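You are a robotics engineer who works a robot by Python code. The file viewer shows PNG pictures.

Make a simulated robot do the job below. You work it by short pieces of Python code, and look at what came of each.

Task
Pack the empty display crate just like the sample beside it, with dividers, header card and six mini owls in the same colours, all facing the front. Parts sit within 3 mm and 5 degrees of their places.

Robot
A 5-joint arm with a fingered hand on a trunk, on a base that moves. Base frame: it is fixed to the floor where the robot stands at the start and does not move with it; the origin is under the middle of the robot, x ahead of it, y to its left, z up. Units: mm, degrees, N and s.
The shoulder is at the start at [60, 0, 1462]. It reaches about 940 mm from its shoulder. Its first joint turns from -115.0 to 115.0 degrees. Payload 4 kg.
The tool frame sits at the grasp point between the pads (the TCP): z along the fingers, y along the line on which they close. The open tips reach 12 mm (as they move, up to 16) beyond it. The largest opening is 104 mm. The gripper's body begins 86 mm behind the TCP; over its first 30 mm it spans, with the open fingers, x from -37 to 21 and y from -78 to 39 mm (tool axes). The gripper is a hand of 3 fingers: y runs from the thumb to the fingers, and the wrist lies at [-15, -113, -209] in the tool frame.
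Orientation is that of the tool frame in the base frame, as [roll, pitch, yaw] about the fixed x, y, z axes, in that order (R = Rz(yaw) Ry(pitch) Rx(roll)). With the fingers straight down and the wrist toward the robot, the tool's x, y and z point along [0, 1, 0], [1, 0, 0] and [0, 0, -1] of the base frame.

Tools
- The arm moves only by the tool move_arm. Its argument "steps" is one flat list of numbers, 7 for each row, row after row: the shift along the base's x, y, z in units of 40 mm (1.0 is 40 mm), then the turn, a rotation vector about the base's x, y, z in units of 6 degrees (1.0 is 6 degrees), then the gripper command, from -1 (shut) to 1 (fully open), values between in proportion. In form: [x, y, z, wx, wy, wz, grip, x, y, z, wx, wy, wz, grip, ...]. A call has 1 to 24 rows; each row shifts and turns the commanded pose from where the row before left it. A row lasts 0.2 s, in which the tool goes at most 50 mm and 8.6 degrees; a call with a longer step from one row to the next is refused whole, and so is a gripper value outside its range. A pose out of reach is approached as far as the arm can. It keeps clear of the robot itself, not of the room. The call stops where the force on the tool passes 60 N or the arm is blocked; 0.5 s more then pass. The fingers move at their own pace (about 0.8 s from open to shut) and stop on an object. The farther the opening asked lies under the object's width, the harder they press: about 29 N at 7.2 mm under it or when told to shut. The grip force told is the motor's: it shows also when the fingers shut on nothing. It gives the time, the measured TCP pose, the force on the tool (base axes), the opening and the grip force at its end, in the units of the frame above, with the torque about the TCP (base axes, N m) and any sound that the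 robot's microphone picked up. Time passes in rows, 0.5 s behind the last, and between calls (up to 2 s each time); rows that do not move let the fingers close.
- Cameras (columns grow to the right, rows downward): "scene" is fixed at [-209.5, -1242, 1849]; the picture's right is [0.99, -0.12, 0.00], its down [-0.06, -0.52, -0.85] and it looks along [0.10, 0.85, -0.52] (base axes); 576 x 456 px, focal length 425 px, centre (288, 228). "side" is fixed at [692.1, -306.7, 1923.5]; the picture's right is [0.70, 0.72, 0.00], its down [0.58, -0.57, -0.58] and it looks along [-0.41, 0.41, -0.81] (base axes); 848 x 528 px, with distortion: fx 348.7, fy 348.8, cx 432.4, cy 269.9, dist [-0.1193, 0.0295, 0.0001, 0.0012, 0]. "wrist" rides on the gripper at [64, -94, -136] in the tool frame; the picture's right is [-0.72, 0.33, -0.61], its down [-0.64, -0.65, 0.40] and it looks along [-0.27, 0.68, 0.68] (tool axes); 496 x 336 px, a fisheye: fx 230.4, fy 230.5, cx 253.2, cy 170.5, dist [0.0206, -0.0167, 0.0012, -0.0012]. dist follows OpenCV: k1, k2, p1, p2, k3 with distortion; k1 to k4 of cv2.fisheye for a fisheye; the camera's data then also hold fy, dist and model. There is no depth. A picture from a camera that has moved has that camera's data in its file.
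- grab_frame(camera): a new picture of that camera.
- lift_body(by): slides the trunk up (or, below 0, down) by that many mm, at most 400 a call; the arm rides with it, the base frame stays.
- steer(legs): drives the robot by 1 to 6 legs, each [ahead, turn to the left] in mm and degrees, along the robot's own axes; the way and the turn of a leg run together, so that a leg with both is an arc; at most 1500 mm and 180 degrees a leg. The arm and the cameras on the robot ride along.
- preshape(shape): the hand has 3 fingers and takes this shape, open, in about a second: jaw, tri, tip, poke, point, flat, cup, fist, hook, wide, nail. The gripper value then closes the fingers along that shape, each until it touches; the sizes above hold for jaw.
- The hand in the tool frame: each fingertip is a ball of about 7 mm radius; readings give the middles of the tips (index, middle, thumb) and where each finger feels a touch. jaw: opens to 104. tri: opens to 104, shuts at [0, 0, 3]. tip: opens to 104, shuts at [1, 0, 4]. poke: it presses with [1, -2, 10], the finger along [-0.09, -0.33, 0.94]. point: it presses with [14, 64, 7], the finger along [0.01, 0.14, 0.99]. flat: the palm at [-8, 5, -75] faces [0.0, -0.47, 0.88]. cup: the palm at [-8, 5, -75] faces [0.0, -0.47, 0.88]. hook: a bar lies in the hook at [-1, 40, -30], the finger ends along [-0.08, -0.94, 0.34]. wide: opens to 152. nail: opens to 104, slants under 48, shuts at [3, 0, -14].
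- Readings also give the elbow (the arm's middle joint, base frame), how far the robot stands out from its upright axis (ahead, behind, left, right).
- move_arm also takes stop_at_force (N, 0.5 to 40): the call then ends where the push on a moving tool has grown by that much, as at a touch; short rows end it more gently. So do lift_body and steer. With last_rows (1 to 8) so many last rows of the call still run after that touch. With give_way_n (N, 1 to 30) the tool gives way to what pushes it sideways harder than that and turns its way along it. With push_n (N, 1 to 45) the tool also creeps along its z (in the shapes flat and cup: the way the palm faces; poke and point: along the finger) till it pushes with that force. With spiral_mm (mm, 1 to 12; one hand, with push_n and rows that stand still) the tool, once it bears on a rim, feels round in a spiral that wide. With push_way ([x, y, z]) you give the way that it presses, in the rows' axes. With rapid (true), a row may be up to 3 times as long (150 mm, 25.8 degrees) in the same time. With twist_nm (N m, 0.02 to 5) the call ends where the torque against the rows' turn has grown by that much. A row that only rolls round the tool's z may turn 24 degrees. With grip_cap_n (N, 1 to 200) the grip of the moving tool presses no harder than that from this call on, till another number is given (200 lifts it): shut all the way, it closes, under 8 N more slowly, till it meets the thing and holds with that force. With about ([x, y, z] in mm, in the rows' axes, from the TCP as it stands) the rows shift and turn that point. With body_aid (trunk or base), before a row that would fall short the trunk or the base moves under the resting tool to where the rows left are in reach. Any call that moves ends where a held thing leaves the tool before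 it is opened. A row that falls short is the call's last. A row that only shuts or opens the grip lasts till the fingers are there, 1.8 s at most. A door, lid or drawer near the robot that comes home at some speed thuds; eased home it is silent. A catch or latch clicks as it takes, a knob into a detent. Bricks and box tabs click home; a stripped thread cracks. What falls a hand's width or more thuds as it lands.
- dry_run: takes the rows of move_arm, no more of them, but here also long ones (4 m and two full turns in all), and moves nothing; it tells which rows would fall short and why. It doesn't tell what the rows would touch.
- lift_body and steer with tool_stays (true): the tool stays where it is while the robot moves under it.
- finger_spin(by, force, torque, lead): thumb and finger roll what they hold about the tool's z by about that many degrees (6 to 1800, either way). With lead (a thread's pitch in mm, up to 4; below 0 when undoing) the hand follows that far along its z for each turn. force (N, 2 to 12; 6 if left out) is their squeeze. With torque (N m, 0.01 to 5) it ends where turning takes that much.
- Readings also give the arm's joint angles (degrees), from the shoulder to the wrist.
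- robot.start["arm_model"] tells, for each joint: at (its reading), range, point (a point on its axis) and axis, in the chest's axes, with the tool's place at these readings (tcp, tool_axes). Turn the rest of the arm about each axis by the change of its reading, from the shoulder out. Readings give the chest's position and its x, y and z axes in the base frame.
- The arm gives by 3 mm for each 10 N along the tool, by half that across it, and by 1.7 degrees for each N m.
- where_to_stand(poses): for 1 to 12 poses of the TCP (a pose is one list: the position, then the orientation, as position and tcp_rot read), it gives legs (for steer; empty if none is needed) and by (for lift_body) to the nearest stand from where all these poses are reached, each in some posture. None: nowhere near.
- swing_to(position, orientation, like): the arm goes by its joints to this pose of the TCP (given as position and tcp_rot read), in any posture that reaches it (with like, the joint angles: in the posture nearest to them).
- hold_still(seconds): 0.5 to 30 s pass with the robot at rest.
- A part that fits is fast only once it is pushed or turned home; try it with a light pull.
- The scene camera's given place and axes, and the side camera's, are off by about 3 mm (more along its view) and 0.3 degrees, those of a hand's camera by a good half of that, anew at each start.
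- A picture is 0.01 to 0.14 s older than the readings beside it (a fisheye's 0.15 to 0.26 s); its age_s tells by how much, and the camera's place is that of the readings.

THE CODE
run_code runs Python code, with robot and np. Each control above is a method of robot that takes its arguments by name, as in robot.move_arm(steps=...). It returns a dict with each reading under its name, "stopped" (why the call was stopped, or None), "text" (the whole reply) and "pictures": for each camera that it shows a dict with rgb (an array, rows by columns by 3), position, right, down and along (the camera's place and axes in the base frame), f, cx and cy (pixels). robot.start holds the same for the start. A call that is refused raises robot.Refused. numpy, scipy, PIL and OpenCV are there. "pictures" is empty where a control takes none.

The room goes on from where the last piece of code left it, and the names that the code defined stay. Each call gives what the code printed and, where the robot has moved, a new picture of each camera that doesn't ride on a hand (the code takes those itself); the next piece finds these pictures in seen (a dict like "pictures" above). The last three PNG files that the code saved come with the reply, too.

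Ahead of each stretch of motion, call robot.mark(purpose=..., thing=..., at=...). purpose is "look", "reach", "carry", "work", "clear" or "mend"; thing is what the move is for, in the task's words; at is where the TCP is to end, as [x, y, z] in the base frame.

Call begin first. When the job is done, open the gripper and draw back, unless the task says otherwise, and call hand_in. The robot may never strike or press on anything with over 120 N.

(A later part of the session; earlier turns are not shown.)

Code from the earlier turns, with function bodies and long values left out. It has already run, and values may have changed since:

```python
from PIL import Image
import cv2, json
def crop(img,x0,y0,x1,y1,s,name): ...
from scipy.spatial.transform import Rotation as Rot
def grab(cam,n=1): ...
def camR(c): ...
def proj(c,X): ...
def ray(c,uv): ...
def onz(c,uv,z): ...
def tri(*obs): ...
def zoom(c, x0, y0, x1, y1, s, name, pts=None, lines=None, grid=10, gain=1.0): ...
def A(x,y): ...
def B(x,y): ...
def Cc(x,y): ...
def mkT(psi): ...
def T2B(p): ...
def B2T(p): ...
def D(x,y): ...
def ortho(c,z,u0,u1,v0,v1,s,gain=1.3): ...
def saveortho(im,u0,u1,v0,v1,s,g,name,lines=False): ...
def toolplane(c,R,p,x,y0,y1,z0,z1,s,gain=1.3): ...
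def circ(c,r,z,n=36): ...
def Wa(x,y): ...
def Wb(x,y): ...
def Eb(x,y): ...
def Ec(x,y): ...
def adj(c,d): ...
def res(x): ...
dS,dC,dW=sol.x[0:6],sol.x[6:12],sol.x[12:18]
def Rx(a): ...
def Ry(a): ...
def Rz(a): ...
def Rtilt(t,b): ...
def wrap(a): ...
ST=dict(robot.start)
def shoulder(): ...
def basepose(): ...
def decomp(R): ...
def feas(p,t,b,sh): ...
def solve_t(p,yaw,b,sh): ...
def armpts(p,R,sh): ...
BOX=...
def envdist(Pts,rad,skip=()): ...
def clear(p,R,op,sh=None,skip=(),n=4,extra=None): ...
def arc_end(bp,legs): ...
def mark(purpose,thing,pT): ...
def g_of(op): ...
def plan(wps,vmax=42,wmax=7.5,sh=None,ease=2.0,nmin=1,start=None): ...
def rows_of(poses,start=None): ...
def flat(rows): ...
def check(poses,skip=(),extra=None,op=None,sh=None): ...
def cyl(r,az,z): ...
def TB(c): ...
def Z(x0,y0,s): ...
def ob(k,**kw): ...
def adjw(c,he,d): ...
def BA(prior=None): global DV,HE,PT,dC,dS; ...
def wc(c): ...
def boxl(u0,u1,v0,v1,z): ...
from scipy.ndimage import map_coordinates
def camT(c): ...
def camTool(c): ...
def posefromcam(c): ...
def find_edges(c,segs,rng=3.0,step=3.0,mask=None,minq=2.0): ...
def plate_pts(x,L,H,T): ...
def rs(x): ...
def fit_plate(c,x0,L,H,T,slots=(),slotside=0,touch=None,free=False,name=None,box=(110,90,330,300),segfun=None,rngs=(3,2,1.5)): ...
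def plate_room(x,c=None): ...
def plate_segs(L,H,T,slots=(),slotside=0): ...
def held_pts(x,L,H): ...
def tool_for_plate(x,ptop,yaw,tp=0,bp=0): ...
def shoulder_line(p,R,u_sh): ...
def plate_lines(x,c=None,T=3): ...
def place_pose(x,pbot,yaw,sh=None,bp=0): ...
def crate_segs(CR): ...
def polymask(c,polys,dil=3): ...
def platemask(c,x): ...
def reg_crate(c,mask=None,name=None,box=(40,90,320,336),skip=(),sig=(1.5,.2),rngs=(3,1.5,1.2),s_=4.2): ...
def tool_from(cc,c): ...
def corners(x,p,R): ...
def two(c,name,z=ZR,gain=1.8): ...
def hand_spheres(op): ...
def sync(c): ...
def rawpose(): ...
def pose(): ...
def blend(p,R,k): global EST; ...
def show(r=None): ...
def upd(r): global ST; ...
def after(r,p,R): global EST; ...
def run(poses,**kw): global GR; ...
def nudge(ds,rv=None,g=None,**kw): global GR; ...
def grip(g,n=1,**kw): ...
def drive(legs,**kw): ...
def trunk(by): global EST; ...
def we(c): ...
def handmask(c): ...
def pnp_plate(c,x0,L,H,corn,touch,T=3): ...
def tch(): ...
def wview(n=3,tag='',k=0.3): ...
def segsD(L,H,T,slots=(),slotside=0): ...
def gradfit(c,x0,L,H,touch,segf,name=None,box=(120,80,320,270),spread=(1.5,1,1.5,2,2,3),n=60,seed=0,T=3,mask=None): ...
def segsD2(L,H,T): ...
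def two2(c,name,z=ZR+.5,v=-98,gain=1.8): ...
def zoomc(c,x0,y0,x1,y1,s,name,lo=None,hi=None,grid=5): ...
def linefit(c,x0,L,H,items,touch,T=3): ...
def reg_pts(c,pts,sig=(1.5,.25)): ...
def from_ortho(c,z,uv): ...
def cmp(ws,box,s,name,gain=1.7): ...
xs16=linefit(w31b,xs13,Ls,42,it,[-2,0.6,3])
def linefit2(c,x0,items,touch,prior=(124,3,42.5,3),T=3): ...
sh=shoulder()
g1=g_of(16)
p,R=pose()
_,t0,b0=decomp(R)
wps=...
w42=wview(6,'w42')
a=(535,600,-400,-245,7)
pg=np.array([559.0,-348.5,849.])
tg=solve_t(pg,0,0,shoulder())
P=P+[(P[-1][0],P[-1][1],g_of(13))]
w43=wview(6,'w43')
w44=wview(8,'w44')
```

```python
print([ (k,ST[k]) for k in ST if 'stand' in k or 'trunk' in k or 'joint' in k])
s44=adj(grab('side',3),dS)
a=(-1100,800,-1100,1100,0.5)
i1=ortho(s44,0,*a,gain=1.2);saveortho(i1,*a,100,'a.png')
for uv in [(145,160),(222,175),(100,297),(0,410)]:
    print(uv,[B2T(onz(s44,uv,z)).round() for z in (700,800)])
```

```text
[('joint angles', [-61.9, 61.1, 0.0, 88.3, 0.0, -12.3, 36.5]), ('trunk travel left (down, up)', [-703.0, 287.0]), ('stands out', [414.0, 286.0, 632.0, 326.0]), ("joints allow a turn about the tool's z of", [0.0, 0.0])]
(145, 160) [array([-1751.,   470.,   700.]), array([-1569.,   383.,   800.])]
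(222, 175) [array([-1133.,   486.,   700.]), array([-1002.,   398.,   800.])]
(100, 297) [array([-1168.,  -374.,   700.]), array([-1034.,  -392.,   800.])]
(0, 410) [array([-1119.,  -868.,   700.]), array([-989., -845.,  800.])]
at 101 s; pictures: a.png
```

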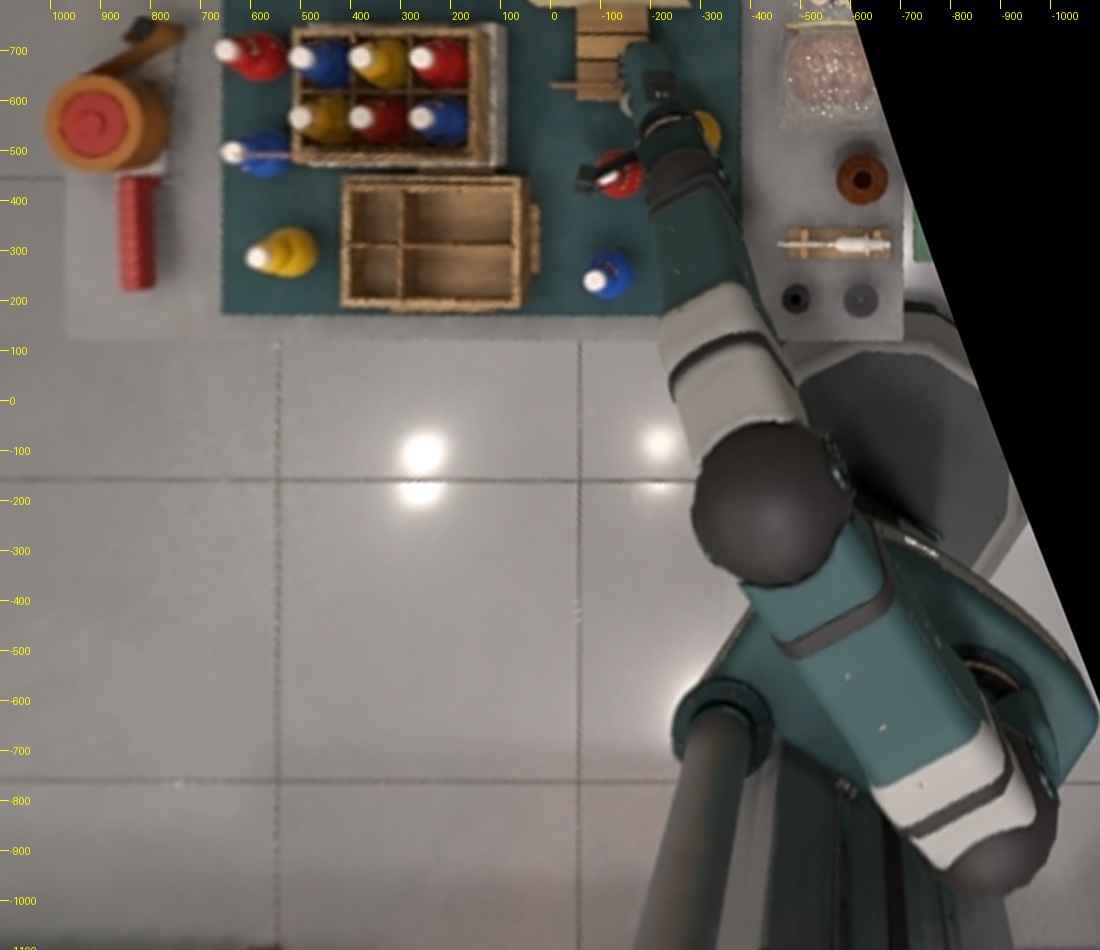

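```python
p,R=pose();_,t0,b0=decomp(R)
# plate in the tool frame while in the rack
Rp=Rz(0)@Rtilt(0,0);ptop=np.array([559.5,-323.5,855.5])
print('xs16',np.round(xs16,2))
xr=np.r_[R.T@(ptop-p),np.degrees(Rot.from_matrix(R.T@Rp).as_rotvec()),124.2,42];print(xr.round(2),tch())
ex=held_pts(xr,124.2,42)
wps=[(p[0],p[1],p[2]+22,t0,0,-1),(p[0]-4,p[1]-3,p[2]+75,t0,0,-1),(520,-390,985,t0-1,0,-1),(425,-480,1005,t0-1.5,0,-1)]
P=plan(wps,vmax=36,ease=2.5);check(P[2:],skip=('s1',),extra=ex,op=3)
print([np.round(q[0]) for q in P[:4]])
print(robot.dry_run(steps=flat(rows_of(P)))['text'])
```

```text
xs16 [ 18.47   1.95 -24.7    1.64  33.36   1.5  124.6   42.  ]
[ 2.574e+01 -9.600e-01  4.460e+00 -1.200e-01 -2.384e+01 -1.700e-01
  1.242e+02  4.200e+01] [-1.575 -1.75   2.8  ]
9 rows; clearance [(33.9, 'yelR', 'held', 2), (35.1, 'bottle', 'held', 7), (43.9, 'rack', 'held', 0), (52.7, 'hdr2', 'finger', 0), (53.9, 'hdr1', 'finger', 0), (58.4, 'redR', 'held', 5)] wrist dist 533
[array([ 560., -349.,  856.]), array([ 560., -349.,  876.]), array([ 558., -351.,  910.]), array([ 551., -357.,  942.])]
every row is in reach
fingertips at the last pose, as now bent (base frame): [[601.0, -220.0, 1004.0], [607.0, -234.0, 996.0], [591.0, -230.0, 1002.0]]
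at 101 s; pictures: scene, side
```

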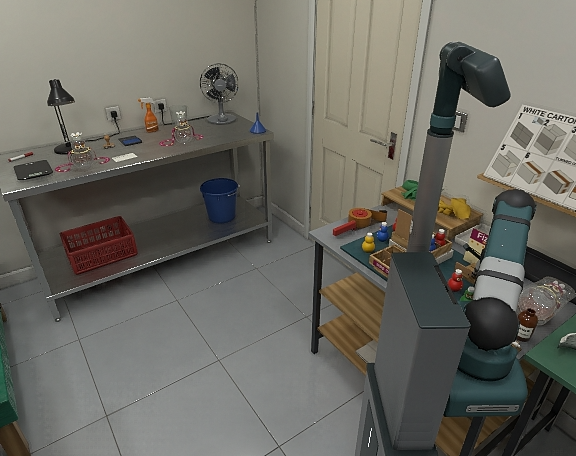

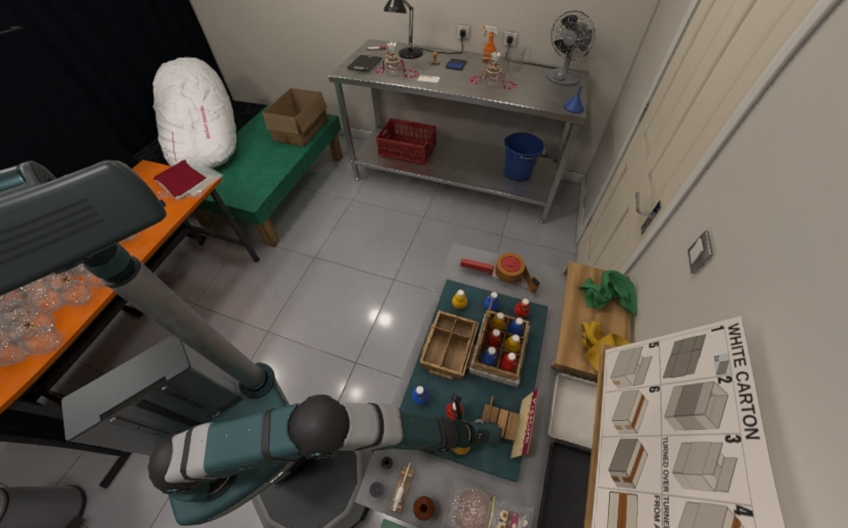

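```python
mark('carry','short divider',[356,-159,849])
P=plan(wps,vmax=32,ease=3.5);print([np.round(q[0][2]) for q in P])
r=run(P)
del BOX['s1']
w45=wview(8,'w45');show()
s45=adj(grab('side',10),dS)
cmp([w44,w45],(130,150,290,270),6,'a.png',gain=1.4)
Image.fromarray(np.clip(w45['f32']*1.4,0,255).astype(np.uint8)).resize((1488,1008),Image.BICUBIC).save('b.png')
```

```text
[np.float64(854.0), np.float64(867.0), np.float64(888.0), np.float64(919.0), np.float64(947.0), np.float64(970.0), np.float64(986.0), np.float64(994.0), np.float64(1000.0), np.float64(1003.0), np.float64(1005.0), np.float64(1005.0), np.float64(1005.0)]
t 104.3 p [ 424.5 -479.7 1003.3] est [ 424.9 -479.9 1004.6] ytb [ -7.71 -25.5   -0.18] F [-0.6 -0.  -0.3] w 0.0 gf 24.2 stop None
   [[8.7, 4.6, 3.1], [-10.3, 4.6, 3.1], [0.9, -7.2, 2.3]] [[6.8, 0.7, 2.6], [-11.1, 1.2, 4.4], [1.3, -3.5, 1.6]] []
t 104.3 p [ 424.5 -479.7 1003.3] est [ 424.6 -479.6 1004.6] ytb [ -7.71 -25.5   -0.18] F [-0.6 -0.  -0.3] w 0.0 gf 24.2 stop None
at 104 s; pictures: scene, side, a.png, b.png
```

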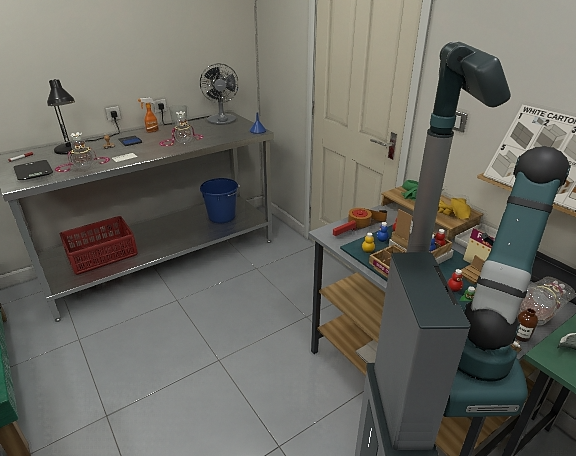

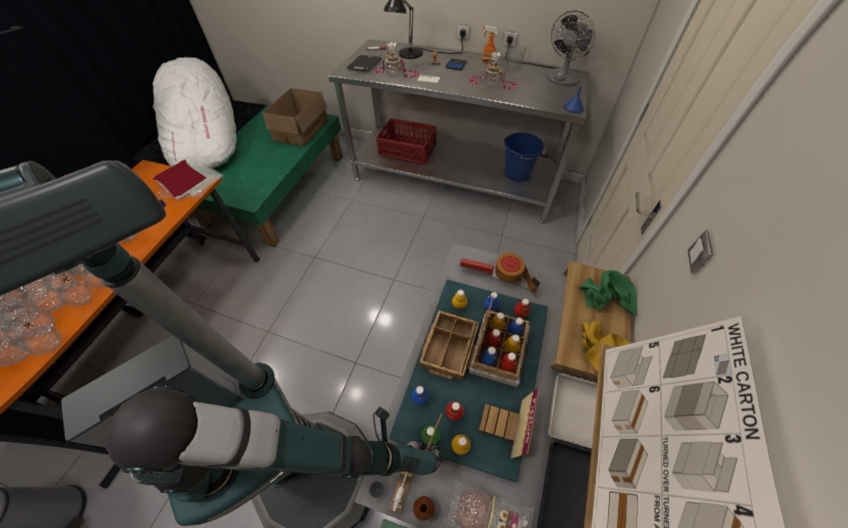

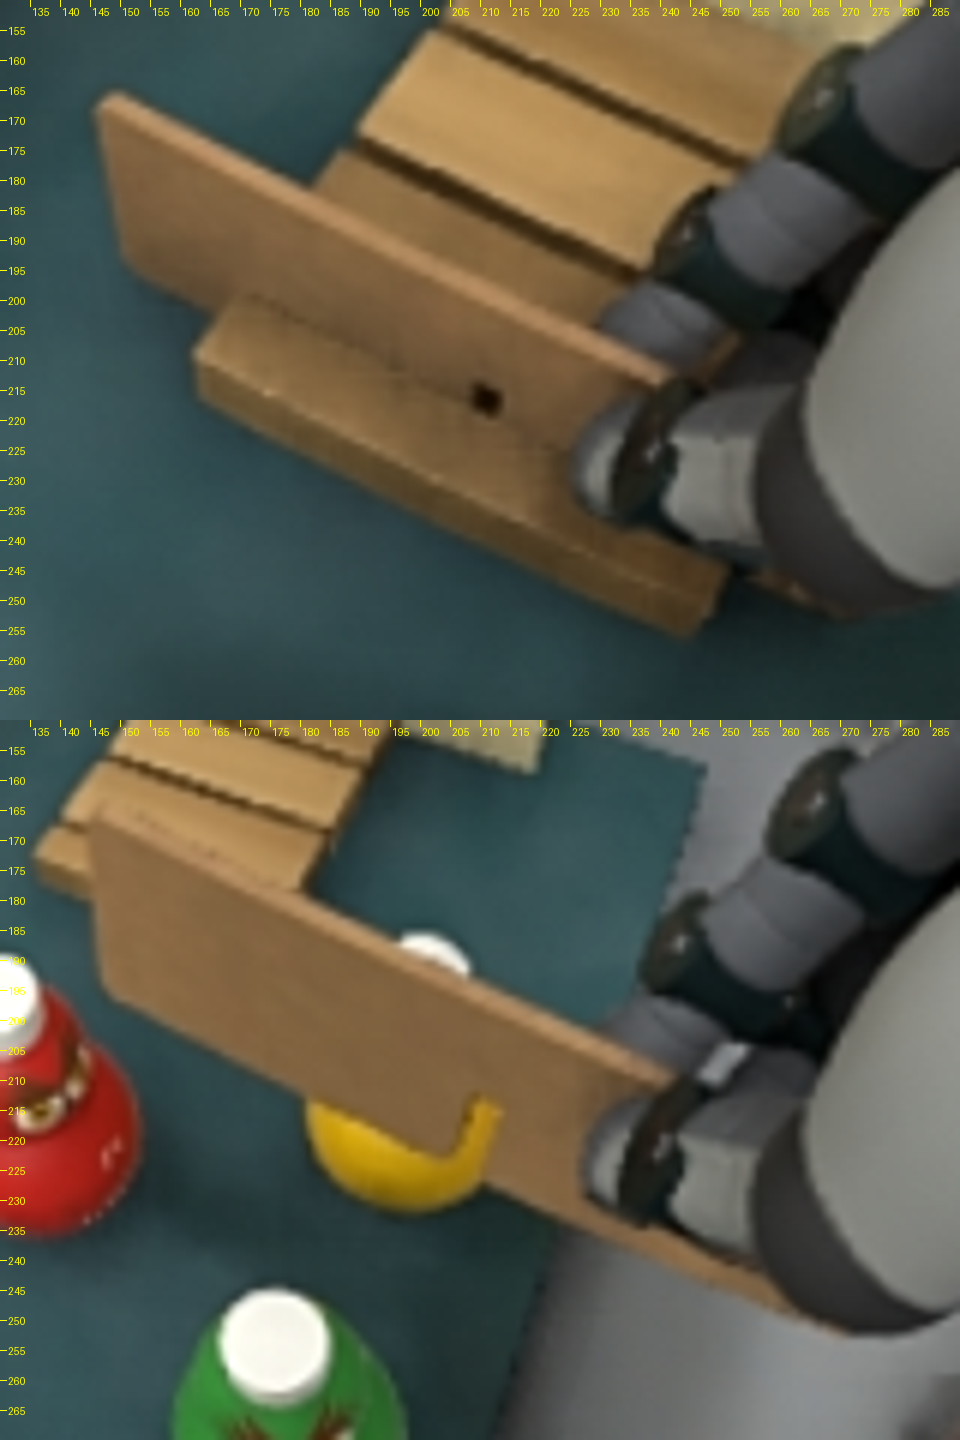

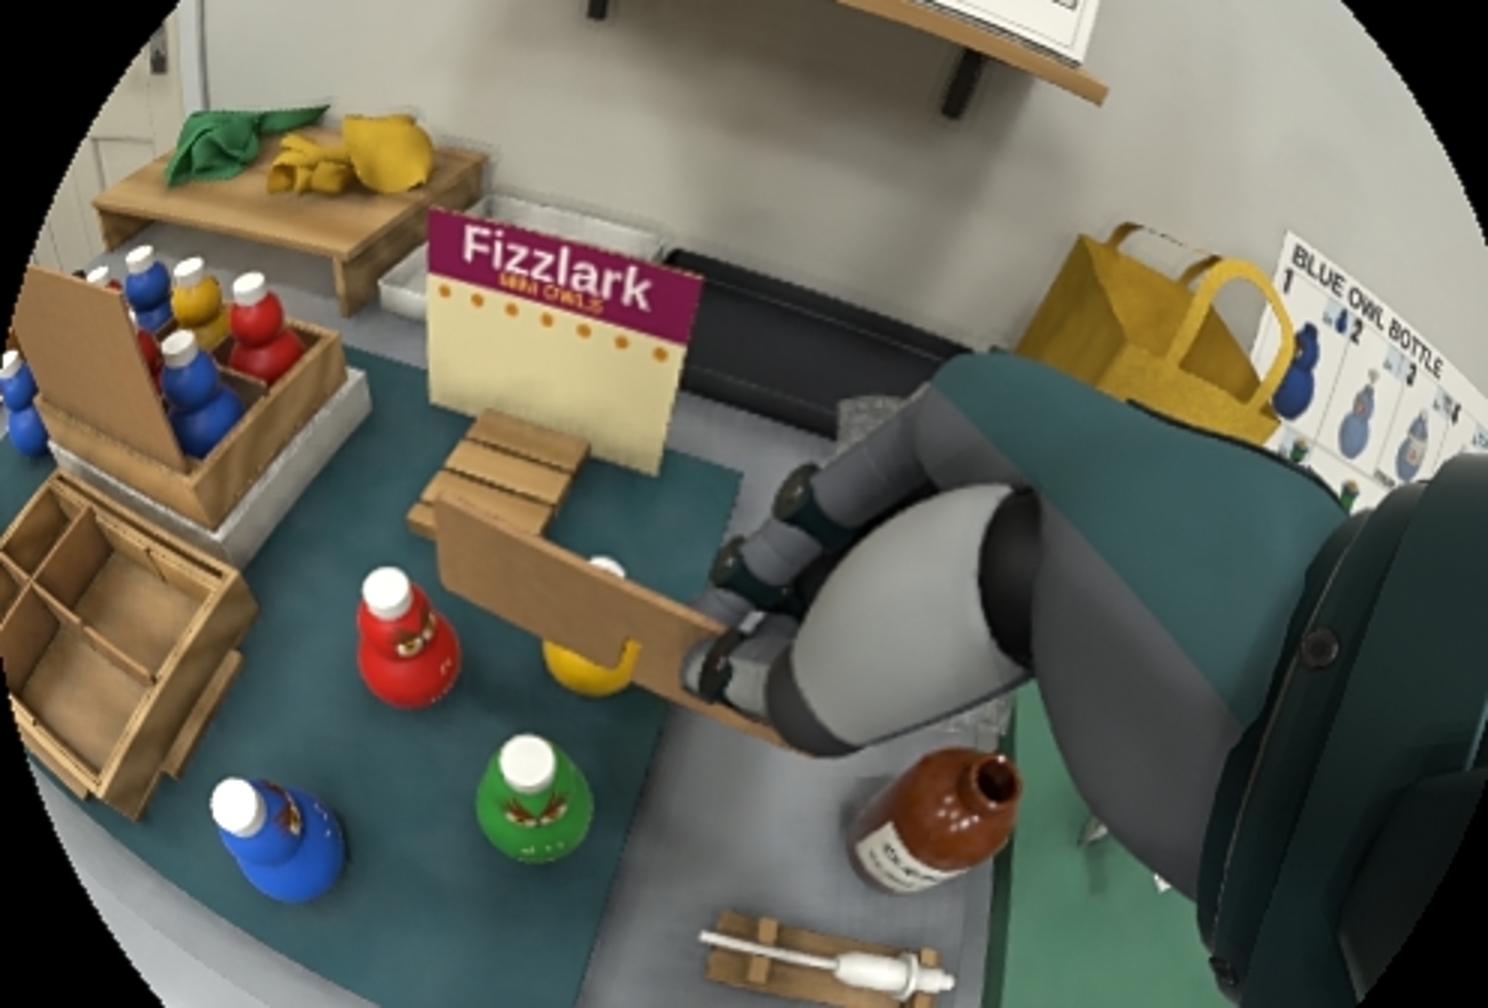

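```python
def segsE(L,H,T):
    c=2.5
    return [((L/2-c,T/2,0),(-5,T/2,0)),((L/2-c,-T/2,0),(-5,-T/2,0)),((L/2,-T/2,c),(L/2,-T/2,H-c)),((L/2-c,-T/2,H),(5,-T/2,H)),((-5,-T/2,H),(-L/2+c,-T/2,H)),
            ((2.25,-T/2,H-4),(2.25,-T/2,H/2+1)),((-2.25,T/2*0,H-6),(-2.25,T/2*0,H/2+3))][:6]
x44=gradfit(w44,xr,124.2,42,tch(),lambda L,H,T:segsE(L,H,T)[:3],name='b.png',box=(130,150,290,270),n=30)
x45=gradfit(w45,xr,124.2,42,tch(),segsE,name='a.png',box=(130,150,290,270),n=30)
p,R=pose();print(corners(x45,p,R).round(1),np.round(decomp(plate_room(x45)[1]),2))
u,v=proj(s45,T2B(p)).astype(int)
zoom(s45,u-25,v-55,u+35,v+15,16,'c.png',gain=1.3,lines=plate_lines(x45))
```

```text
  fit -134.0 [ 24.92  -1.49   5.13  -2.45 -24.15  -0.21]
  fit -134.0 [ 24.92  -1.52   5.08  -2.51 -24.08  -0.22]
  fit -134.0 [ 24.92  -1.53   5.04  -2.36 -24.18  -0.22]
  fit -218.4 [ 23.84  -2.02  -0.27   2.21 -20.91  -2.64]
  fit -218.4 [ 23.92  -2.05  -0.34   2.2  -20.99  -2.63]
  fit -217.5 [ 24.67  -1.91   0.21   2.21 -22.04  -2.08]
[[ 429.6 -393.   978.2]
 [ 419.6 -516.4  968.3]
 [ 430.5 -396.4 1020. ]
 [ 420.5 -519.9 1010.2]] [-4.52 -4.54 -1.52]
at 104 s; pictures: b.png, a.png, c.png
```

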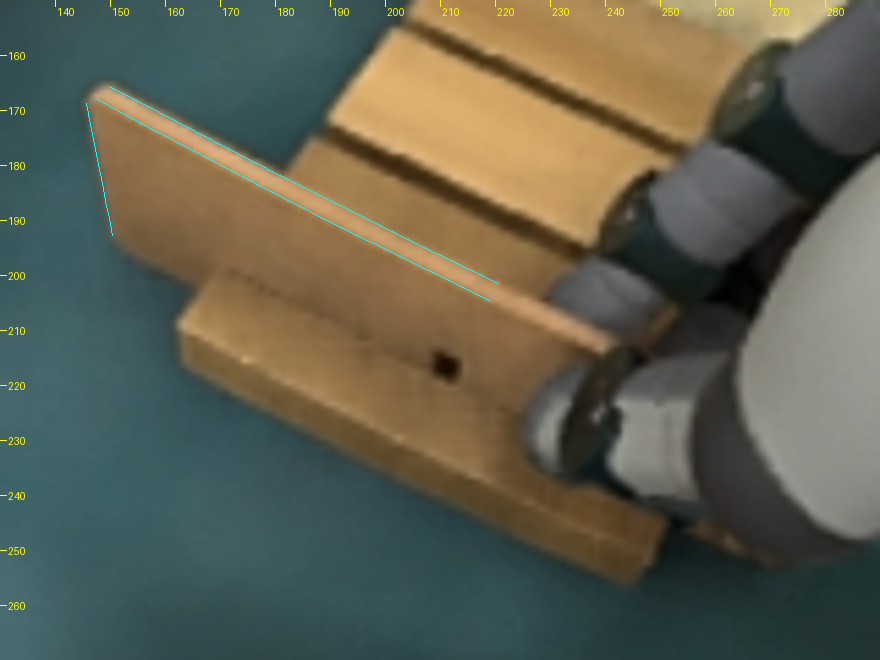

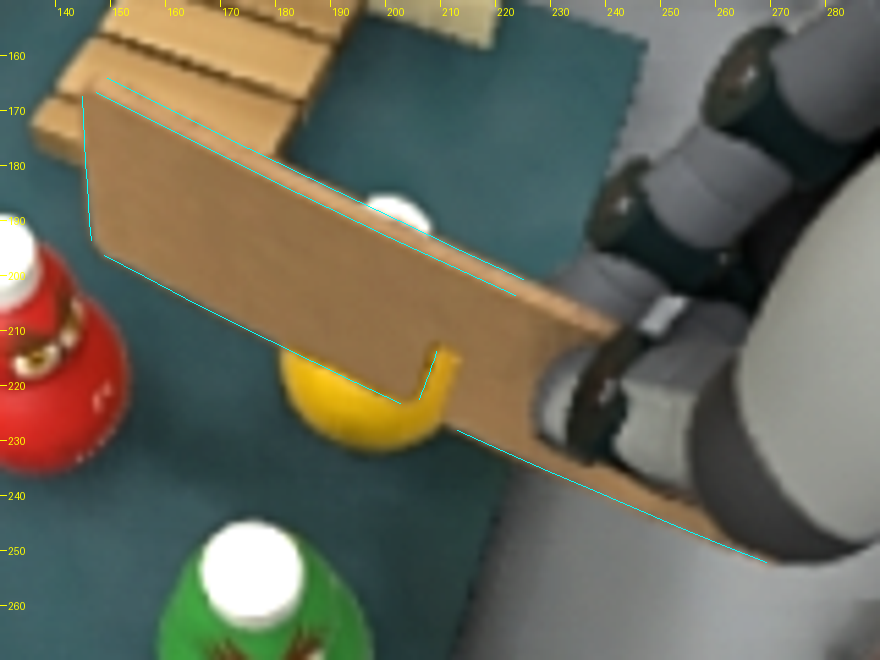

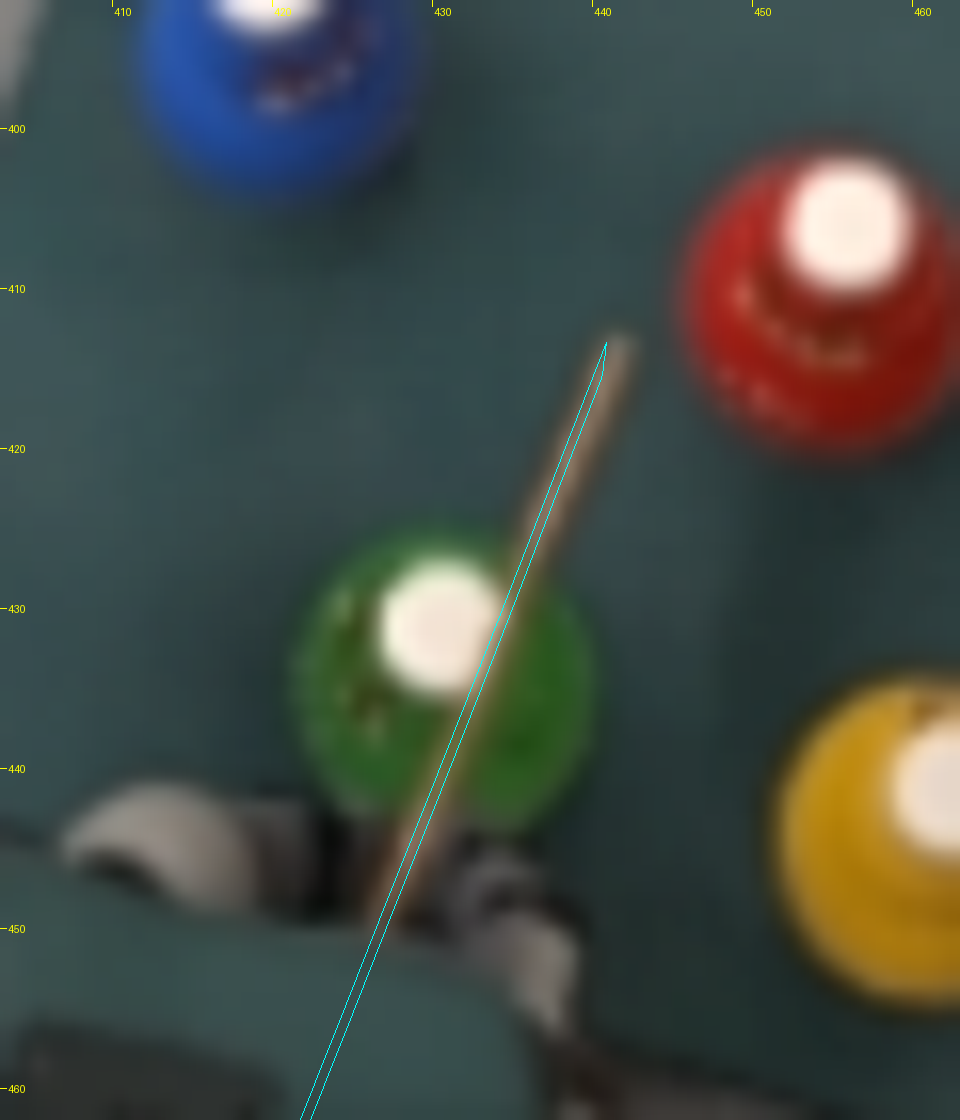

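```python
for t in(-24,-25,-26):
  for ush in(-55,-35,-15):
    R=Rz(-92.4)@Rtilt(t,0);p=np.array([356,-157,849.]);vs=shoulder_line(p,R,ush);s_=np.array([ush,vs,1190])
    print(t,ush,round(vs),round(armpts(p,R,s_)[2]),[round(armpts(np.r_[q,899],feas(np.r_[q,899],0,0,s_)[0],s_)[2]) for q in((592,62),(350,-128),(412,-65))])
from scipy.optimize import fsolve
bp=basepose();print(bp,shoulder())
def path(bp,legs,n=20):
    out=[]
    for a,tn in legs:
        for k in range(1,n+1): out.append(arc_end(bp,[(a*k/n,tn*k/n)]))
        bp=out[-1]
    return np.array(out)
tgt=np.array([-35,505.])
for a1 in(200,250,300):
  for t3 in (0,-8):
    def f(z):
        e=arc_end(bp,[(-a1,z[0]),(-z[1],t3)]);h=np.radians(e[2]);return e[:2]+58*np.array([np.cos(h),np.sin(h)])-tgt
    z=fsolve(f,[-65,1000]);pp=path(bp,[(-a1,z[0]),(-z[1],t3)])
    print(a1,t3,z.round(1),pp[-1].round(1),'leg',np.linalg.norm(pp[:,:2]-[262,298],axis=1).min().round(),np.linalg.norm(pp[:,:2]-[262,-630],axis=1).min().round())
```

```text
-24 -55 612 741 [740, 734, 713]
-24 -35 571 696 [699, 689, 669]
-24 -15 530 652 [658, 644, 624]
-25 -55 580 712 [720, 706, 687]
-25 -35 540 669 [680, 663, 644]
-25 -15 501 626 [641, 619, 601]
-26 -55 550 685 [702, 681, 664]
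-26 -35 512 644 [663, 639, 622]
-26 -15 474 602 [626, 596, 580]
[ -68.38097631 -665.48214257  -33.4       ] [ -18.90800696 -695.52879697 1190.        ]
200 0 [ -63.1 1062.8] [-28.4 562.6 -96.5] leg 319.0 340.0
200 -8 [ -59.6 1065.7] [ -23.9  561.9 -101. ] leg 328.0 340.0
250 0 [ -64.4 1021.6] [-27.1 562.5 -97.8] leg 323.0 342.0
250 -8 [ -61.1 1025. ] [ -22.5  561.6 -102.5] leg 332.0 342.0
300 0 [-65.8 980.5] [-25.7 562.3 -99.2] leg 327.0 344.0
300 -8 [-62.5 984.4] [ -21.   561.3 -103.9] leg 335.0 344.0
at 104 s; pictures: none, as the robot has not moved
```

```python
tgt=np.array([-33,515.])
def f(z):
    e=arc_end(bp,[(-250,z[0]),(-z[1],0)]);h=np.radians(e[2]);return e[:2]+58*np.array([np.cos(h),np.sin(h)])-tgt
z=fsolve(f,[-65,1000]);print(z)
mark('carry','short divider',[356,-159,849])
r=drive([[-250,float(z[0])]])
bp=basepose()
def f(z):
    e=arc_end(bp,[(-z[1],z[0])]);h=np.radians(e[2]);return e[:2]+58*np.array([np.cos(h),np.sin(h)])-tgt
z=fsolve(f,[0,1000]);pp=path(bp,[(-z[1],z[0])]);print(z,np.linalg.norm(pp[:,:2]-[262,298],axis=1).min())
if abs(z[0])<8 and not r['stopped']:
    r=drive([[-float(z[1]),float(z[0])]])
w46=wview(8,'w46');show()
s46=adj(grab('side',10),dS);c46=adj(grab('scene',10),dC)
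Image.fromarray(np.clip(w46['f32']*1.4,0,255).astype(np.uint8)).resize((1488,1008),Image.BICUBIC).save('b.png')
```

```text
[ -64.46120137 1031.72857708]
t 107.5 p [ 216.5 -804.3 1003.9] est [ 216.5 -804.3 1003.9] ytb [-71.16 -25.5   -0.09] F [-0.6 -0.   0.1] w 0.0 gf 24.4 stop None
  base [-169.6 -440.9  -97.1] [-174.3 -504.7 1189.5] [[4.2, 4.8, 3.8], [-13.0, 3.3, 2.8], [0.5, -6.9, 1.9]] [[4.5, 0.6, 3.2], [-12.0, -0.7, 3.3], [-0.5, -1.8, 1.8]]
[  -2.19524773 1023.66002406] 325.9923761259456
t 113.0 p [ 349.4  212.4 1003.9] est [ 349.4  212.4 1003.9] ytb [-71.81 -25.4   -0.18] F [-0.9  0.  -0.7] w 0.0 gf 23.9 stop None
  base [-28.7 574.2 -97.9] [ -37.6  516.7 1189.6] [[5.1, 5.0, 2.3], [-13.4, 3.9, 2.8], [-0.9, -7.0, 1.4]] [[5.6, 1.0, 3.5], [-12.0, -1.2, 3.4], [-1.5, -3.0, 1.4]]
t 113.0 p [ 349.4  212.4 1003.9] est [ 349.2  213.  1003.9] ytb [-71.81 -25.4   -0.18] F [-0.9  0.  -0.7] w 0.0 gf 23.9 stop None
at 113 s; pictures: scene, side, b.png
```

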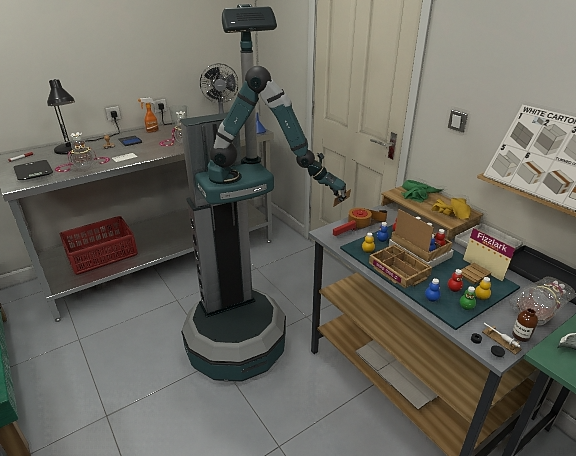

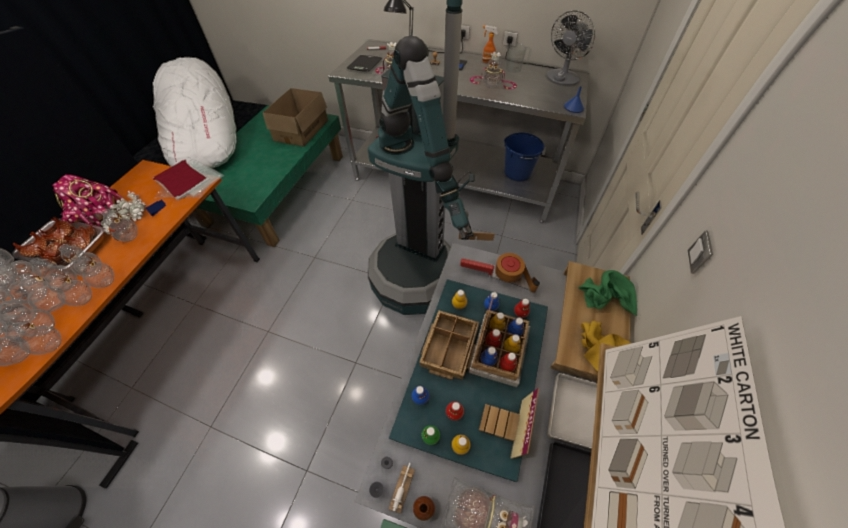

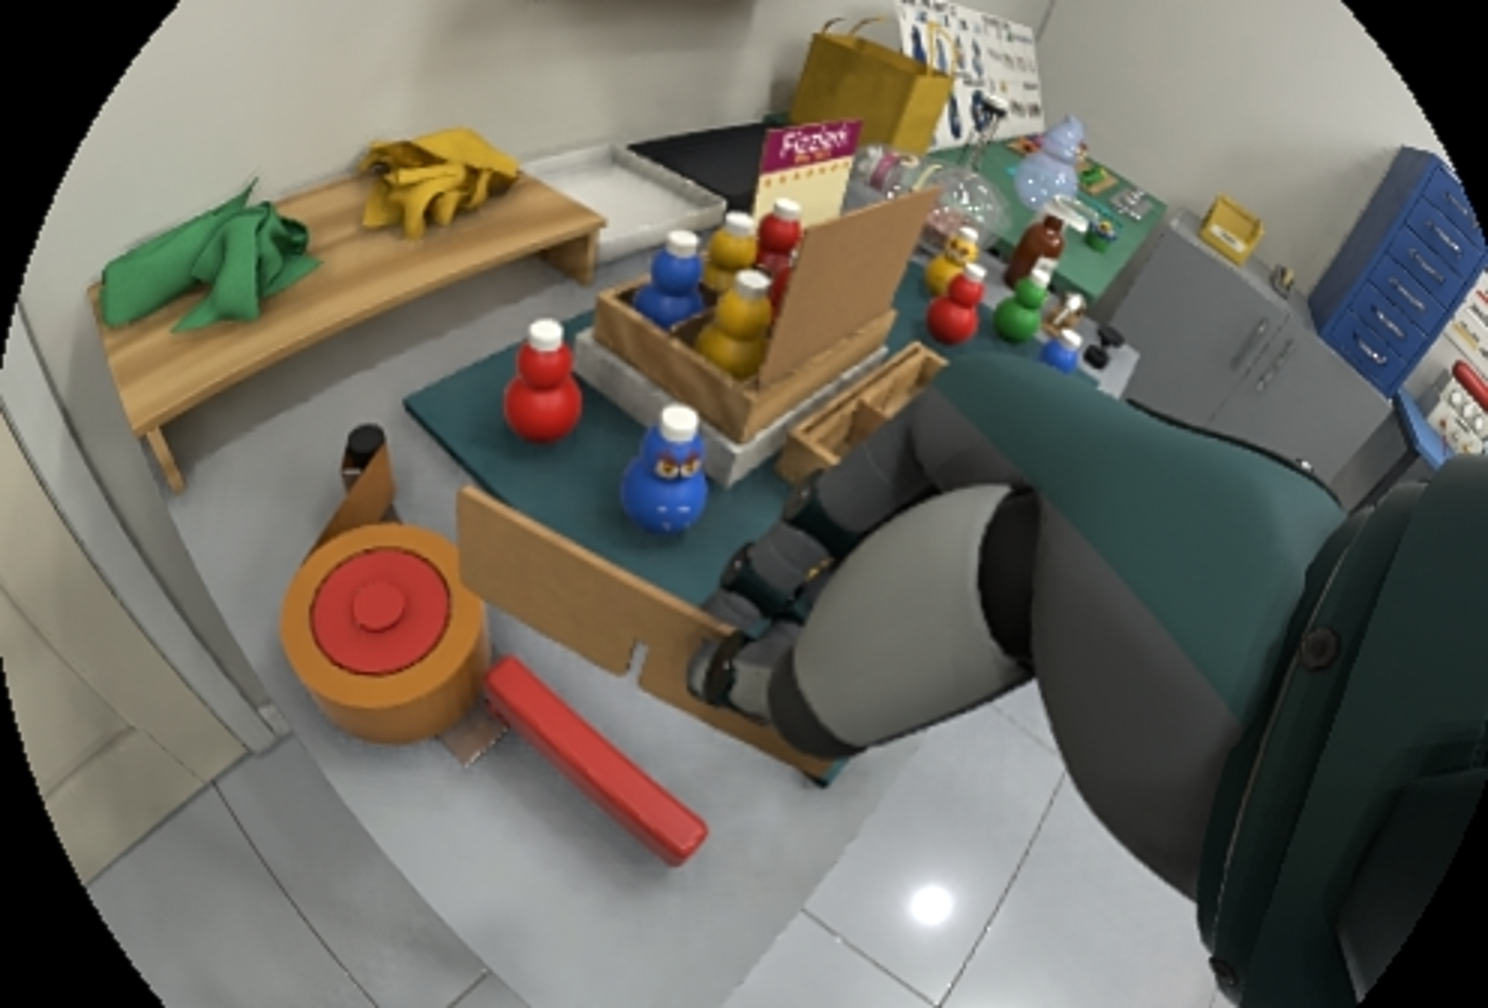

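```python
x46=gradfit(w46,np.r_[x45[:3],x45[3:6]+[0,3,-3]],124.2,42,tch(),segsE,name='a.png',box=(130,150,290,270),n=40,spread=(2,1,2,3,4,4))
p,R=pose();print(corners(x46,p,R).round(1),np.round(decomp(plate_room(x46)[1]),2))
u,v=proj(s46,T2B(p)).astype(int)
zoom(s46,u-20,v-20,u+40,v+20,18,'b.png',gain=1.3,lines=plate_lines(x46))
u,v=proj(c46,T2B(p)).astype(int)
zoom(c46,u-20,v-20,u+30,v+25,20,'c.png',gain=1.3,lines=plate_lines(x46))
```

```text
fit -247.1 [ 22.13   0.38   0.42   4.87 -23.47   3.49]
  fit -247.0 [ 2.143e+01  1.900e-01  2.000e-02  4.780e+00 -2.252e+01  2.950e+00]
  fit -247.0 [ 21.38   0.13  -0.06   4.68 -22.44   2.91]
[[ 428.3  240.1  973.2]
 [ 308.9  206.4  969.3]
 [ 428.2  235.8 1015. ]
 [ 308.7  202.  1011.1]] [-74.04  -1.82  -5.68]
at 113 s; pictures: a.png, b.png, c.png
```

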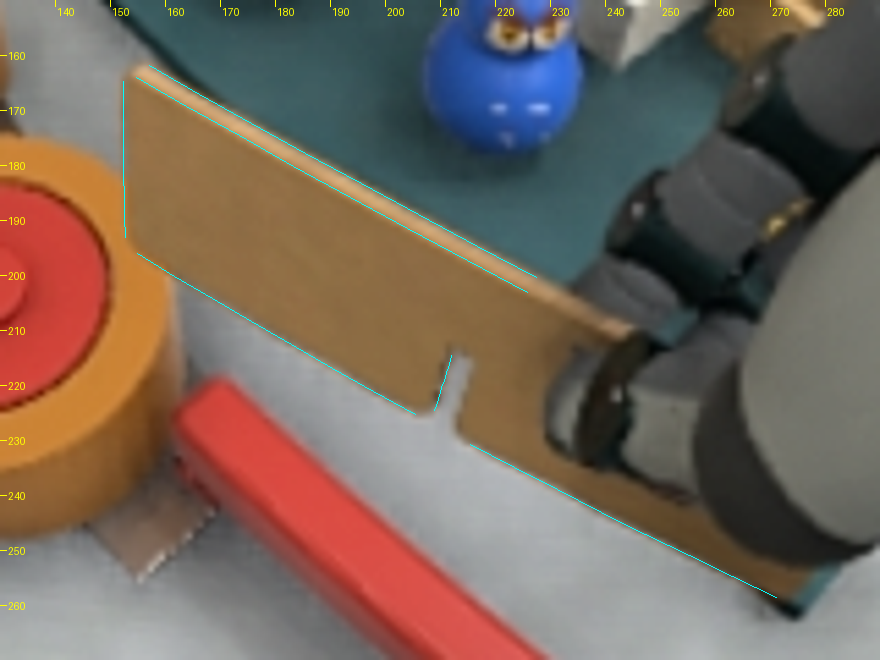

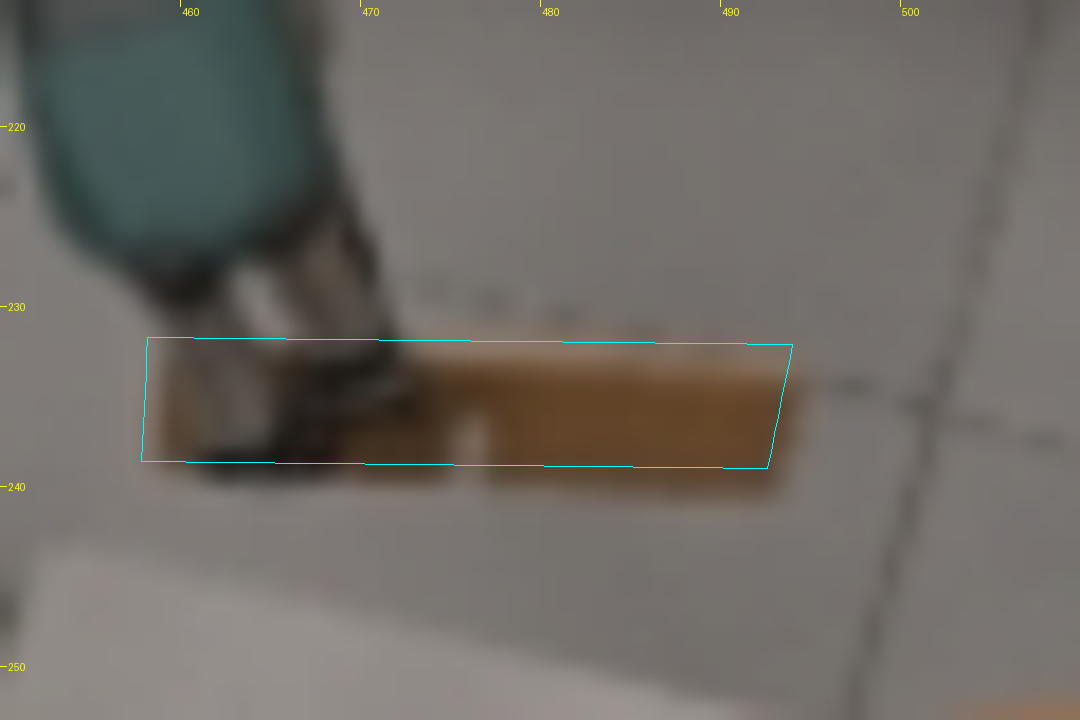

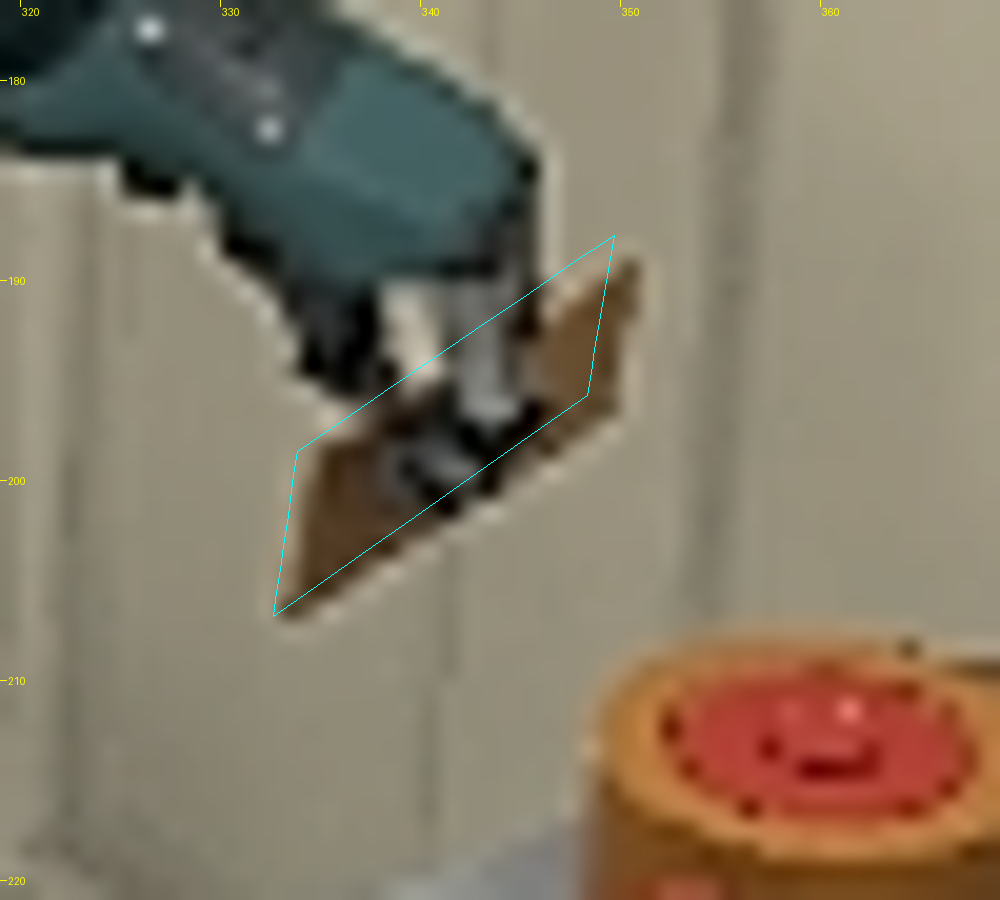

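```python
def camInTool(c,p,R):
    d=dict(c);d['position']=R.T@(B2T(c['position'])-p)
    for k in('right','down','along'): d[k]=R.T@B2T(c[k])
    return d
def edgeobs(c,A,B,rng=2.0,n=None,mask=None,sig=0.5,thr=3):
    "sub-pixel edge points near the projected segment A-B"
    a,b=proj(c,A),proj(c,B);n=n or max(3,int(np.linalg.norm(b-a)/1.0));out=[]
    im=cv2.GaussianBlur(c['f32'],(0,0),sig) if sig else c['f32']
    ts=np.arange(-rng-1,rng+1.01,.1)
    for s in np.linspace(0,1,n):
        X=A+s*(B-A);uv=proj(c,X);tn=proj(c,X+.01*(B-A))-uv;tn/=np.linalg.norm(tn);nn=np.array([-tn[1],tn[0]])
        if mask is not None and mask[int(uv[1]),int(uv[0])]: continue
        q=uv+ts[:,None]*nn-.5
        pr=np.stack([map_coordinates(im[...,k],[q[:,1],q[:,0]],order=3,prefilter=True,mode='nearest') for k in range(3)],-1) if False else cv2.remap(im,q[None,:,0].astype(np.float32),q[None,:,1].astype(np.float32),cv2.INTER_CUBIC)[0]
        g=np.linalg.norm(pr[10:]-pr[:-10],axis=1);tt=ts[5:-5];g=g*np.exp(-(tt/(2.5*rng))**2)
        i=g.argmax()
        if g[i]<thr or i in(0,len(g)-1): continue
        lo,hi=max(0,i-6),min(len(g),i+7);w=np.maximum(g[lo:hi]-.7*g[i],0)
        out.append((s,uv+nn*(w@tt[lo:hi]/w.sum()),nn,g[i]))
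    return out
from scipy.optimize import least_squares
def mvfit(x0,views,touch,freeH=True,it=3,prior=(4,3,4,5,5,5),offp=1.0,verbose=True):
    "views: (cam in tool frame, segf, mask, offset0 or None, sigma)"
    z=np.r_[x0[:6],x0[6],x0[7],np.concatenate([v[3] if v[3] is not None else [0,0] for v in views])]
    for k in range(it):
        obs=[]
        for j,(c,sf,m,o,sg) in enumerate(views):
            c2=dict(c);c2['cx']=c['cx']+z[8+2*j];c2['cy']=c['cy']+z[9+2*j];P_=plate_pts(z,0,0,0)
            for i,(a,b) in enumerate(sf(z[6],z[7],3)):
                for s,uv,nn,g in edgeobs(c2,P_(*a),P_(*b),rng=1.3 if k==0 else .9,mask=m): obs.append((j,i,s,*uv,*nn,sg))
        O=np.array(obs)
        def res(z,raw=False):
            Rm=Rot.from_rotvec(np.radians(z[3:6])).as_matrix();r=np.zeros(len(O))
            for j,(c,sf,m,o,sg) in enumerate(views):
                S_=np.array(sf(z[6],z[7],3),float);k_=O[:,0]==j;Oj=O[k_];ii=Oj[:,1].astype(int)
                X=(S_[ii,0]+Oj[:,2:3]*(S_[ii,1]-S_[ii,0]))@Rm.T+z[:3]
                r[k_]=((proj(c,X)+z[8+2*j:10+2*j]-Oj[:,3:5])*Oj[:,5:7]).sum(1)
            if raw: return r
            pr=[(z[:6]-x0[:6])/np.array(prior),[(np.array(touch)-z[:3])@Rm[:,1]/.5],[(z[6]-x0[6])/(1 if freeH else .02),(z[7]-x0[7])/(2 if freeH else .02)]]
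            for j,v in enumerate(views): pr.append(z[8+2*j:10+2*j]/(offp if v[3] is not None else .02))
            return np.r_[r/O[:,7],np.concatenate(pr)]
        z=least_squares(res,z,loss='soft_l1',f_scale=1.5).x
    r=res(z,True)
    if verbose:
        print('z',z.round(2))
        for j in range(len(views)): print('  ',j,[(int((k_:=(O[:,0]==j)&(O[:,1]==i)).sum()),round(float(np.median(r[k_])),2),round(float(r[k_].std()),2)) for i in np.unique(O[O[:,0]==j,1])])
    return z
def segsW(L,H,T):
    c=4
    return [((L/2-c,T/2,0),(-5,T/2,0)),((L/2-c,-T/2,0),(-5,-T/2,0)),((L/2,-T/2,c),(L/2,-T/2,H-c)),((L/2-c,-T/2,H),(6,-T/2,H)),((-6,-T/2,H),(-L/2+c,-T/2,H))]
def segsS(L,H,T):
    c=7
    return [((L/2-c,T/2,0),(-2,T/2,0)),((L/2-c,T/2,H),(9,T/2,H)),((-9,T/2,H),(-20,T/2,H)),((L/2,T/2,c+3),(L/2,T/2,H-c)),((-L/2,T/2,c+6),(-L/2,T/2,H-c))]
def segsC(L,H,T):
    c=8
    return [((L/2-c,T/2,0),(35,T/2,0)),((L/2-c,T/2,H),(20,T/2,H)),((-35,T/2,H),(-L/2+c,T/2,H)),((L/2,T/2,c),(L/2,T/2,H-c)),((-L/2,0,c),(-L/2,0,H-c))]
p,R=pose()
V=[(camTool(w46),segsW,handmask(w46),None,.5),(camInTool(s46,p,R),segsS,None,[.7,.8],.25),(camInTool(c46,p,R),segsC,None,[.8,.4],.4)]
z46=mvfit(x46,V,tch())
print(corners(z46,p,R).round(1),np.round(decomp(plate_room(z46)[1]),2))
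z46m=mvfit(x46,V[:1],tch());print(np.round(decomp(plate_room(z46m)[1]),2))
```

```text
z [ 23.98   1.08   2.03   5.24 -25.33   4.75 123.72  41.9   -0.     0.
   0.27   0.66   0.63   0.5 ]
   0 [(76, 0.05, 0.1), (77, -0.05, 0.09), (26, 0.01, 0.11), (54, -0.01, 0.16), (59, 0.02, 0.18)]
   1 [(16, -0.01, 0.09), (12, -0.04, 0.09), (3, 0.04, 0.02), (4, -0.03, 0.05), (3, 0.03, 0.1)]
   2 [(3, -0.05, 0.16), (5, 0.01, 0.06), (3, 0.16, 0.06), (5, 0.03, 0.13), (5, 0.04, 0.08)]
[[ 429.5  239.1  970.6]
 [ 309.8  207.6  970.9]
 [ 430.7  234.7 1012.2]
 [ 311.1  203.2 1012.5]] [-75.27   0.13  -6.26]
z [ 23.21   0.51   0.92   4.02 -24.45   3.93 124.24  43.21  -0.     0.  ]
   0 [(77, 0.02, 0.09), (78, -0.02, 0.08), (26, -0.0, 0.1), (55, -0.0, 0.16), (59, 0.02, 0.21)]
[-74.69  -0.82  -4.94]
at 113 s; pictures: none, as the robot has not moved
```

```python
xA=z46[:8].copy();xA[6]=124;xA[7]=42
sh=shoulder();ex=held_pts(xA,124,42)
for bp_ in(0,-2,-4):
    pf,Rf,tp=place_pose(xA,[381.3,-159,817.5],-90,bp=bp_)
    print(bp_,pf.round(1),np.round(decomp(Rf),1),round(tp,2),round(armpts(pf,Rf,sh)[2]),clear(pf,Rf,3,sh,n=5))
```

```text
0 [ 360.3 -160.2  852. ] [-86.3 -22.6   5.9] 2.58 646 [(4.6, 'longin', 'tip'), (20.2, 'crF', 'finger'), (24.9, 'crR', 'finger'), (28.1, 'mat', 'tip'), (32.8, 's2in', 'thumb')]
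-2 [ 361.  -161.4  852.4] [-86.2 -21.6   3.9] 3.67 653 [(3.9, 'longin', 'tip'), (20.9, 'crF', 'finger'), (23.1, 'crR', 'finger'), (28.2, 'mat', 'tip'), (35.5, 's2in', 'thumb')]
-4 [ 361.7 -162.6  852.7] [-86.  -20.6   1.8] 4.8 660 [(3.2, 'longin', 'tip'), (21.2, 'crR', 'finger'), (21.7, 'crF', 'finger'), (28.3, 'mat', 'tip'), (38.0, 's2in', 'thumb')]
at 113 s; pictures: none, as the robot has not moved
```

```python
pf,Rf,tp=place_pose(xA,[381.3,-159,817.5],-90,bp=0);_,tf,bf=decomp(Rf)
wps=[(350,60,992,-24.5,1.5,-1),(355,-80,965,-23.3,4,-1),(pf[0],pf[1]+6,925,tf,bf,-1),(pf[0],pf[1],899,tf,bf,-1)]
P=plan(wps,vmax=36,ease=3.5);check(P,extra=ex,op=3)
mark('carry','short divider',pf)
r=run(P+[P[-1]])
w47=wview(8,'w47');show()
s47=adj(grab('side',12),dS);c47=adj(grab('scene',12),dC)
Image.fromarray(np.clip(w47['f32']*1.6,0,255).astype(np.uint8)).crop((90,110,330,336)).resize((1200,1130),Image.BICUBIC).save('a.png')
p,R=pose()
u,v=proj(s47,T2B([381,-159,860])).astype(int)
zoom(s47,u-32,v-32,u+32,v+22,18,'b.png',gain=1.4,lines=plate_lines(xA))
```

```text
15 rows; clearance [(3.5, 'longin', 'held', 14), (8.2, 'crB', 'held', 14), (13.7, 'crF', 'held', 14), (24.3, 'sample', 'held', 13), (31.4, 'shdr', 'held', 12), (41.5, 'yelL', 'held', 6)] wrist dist 636
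t 116.7 p [ 359.8 -158.9  899.6] est [ 360.2 -159.8  899.2] ytb [-86.27 -22.73   5.91] F [-0.9  0.2  0. ] w 0.0 gf 24.0 stop None
   [[5.1, 5.0, 2.3], [-13.4, 3.9, 2.8], [-0.9, -7.0, 1.4]] [[5.0, 0.8, 3.5], [-11.7, 0.6, 3.0], [-1.0, -3.1, 1.8]] []
t 116.7 p [ 359.8 -158.9  899.6] est [ 360.  -159.5  899.6] ytb [-86.27 -22.73   5.91] F [-0.9  0.2  0. ] w 0.0 gf 24.0 stop None
at 117 s; pictures: scene, side, a.png, b.png
```

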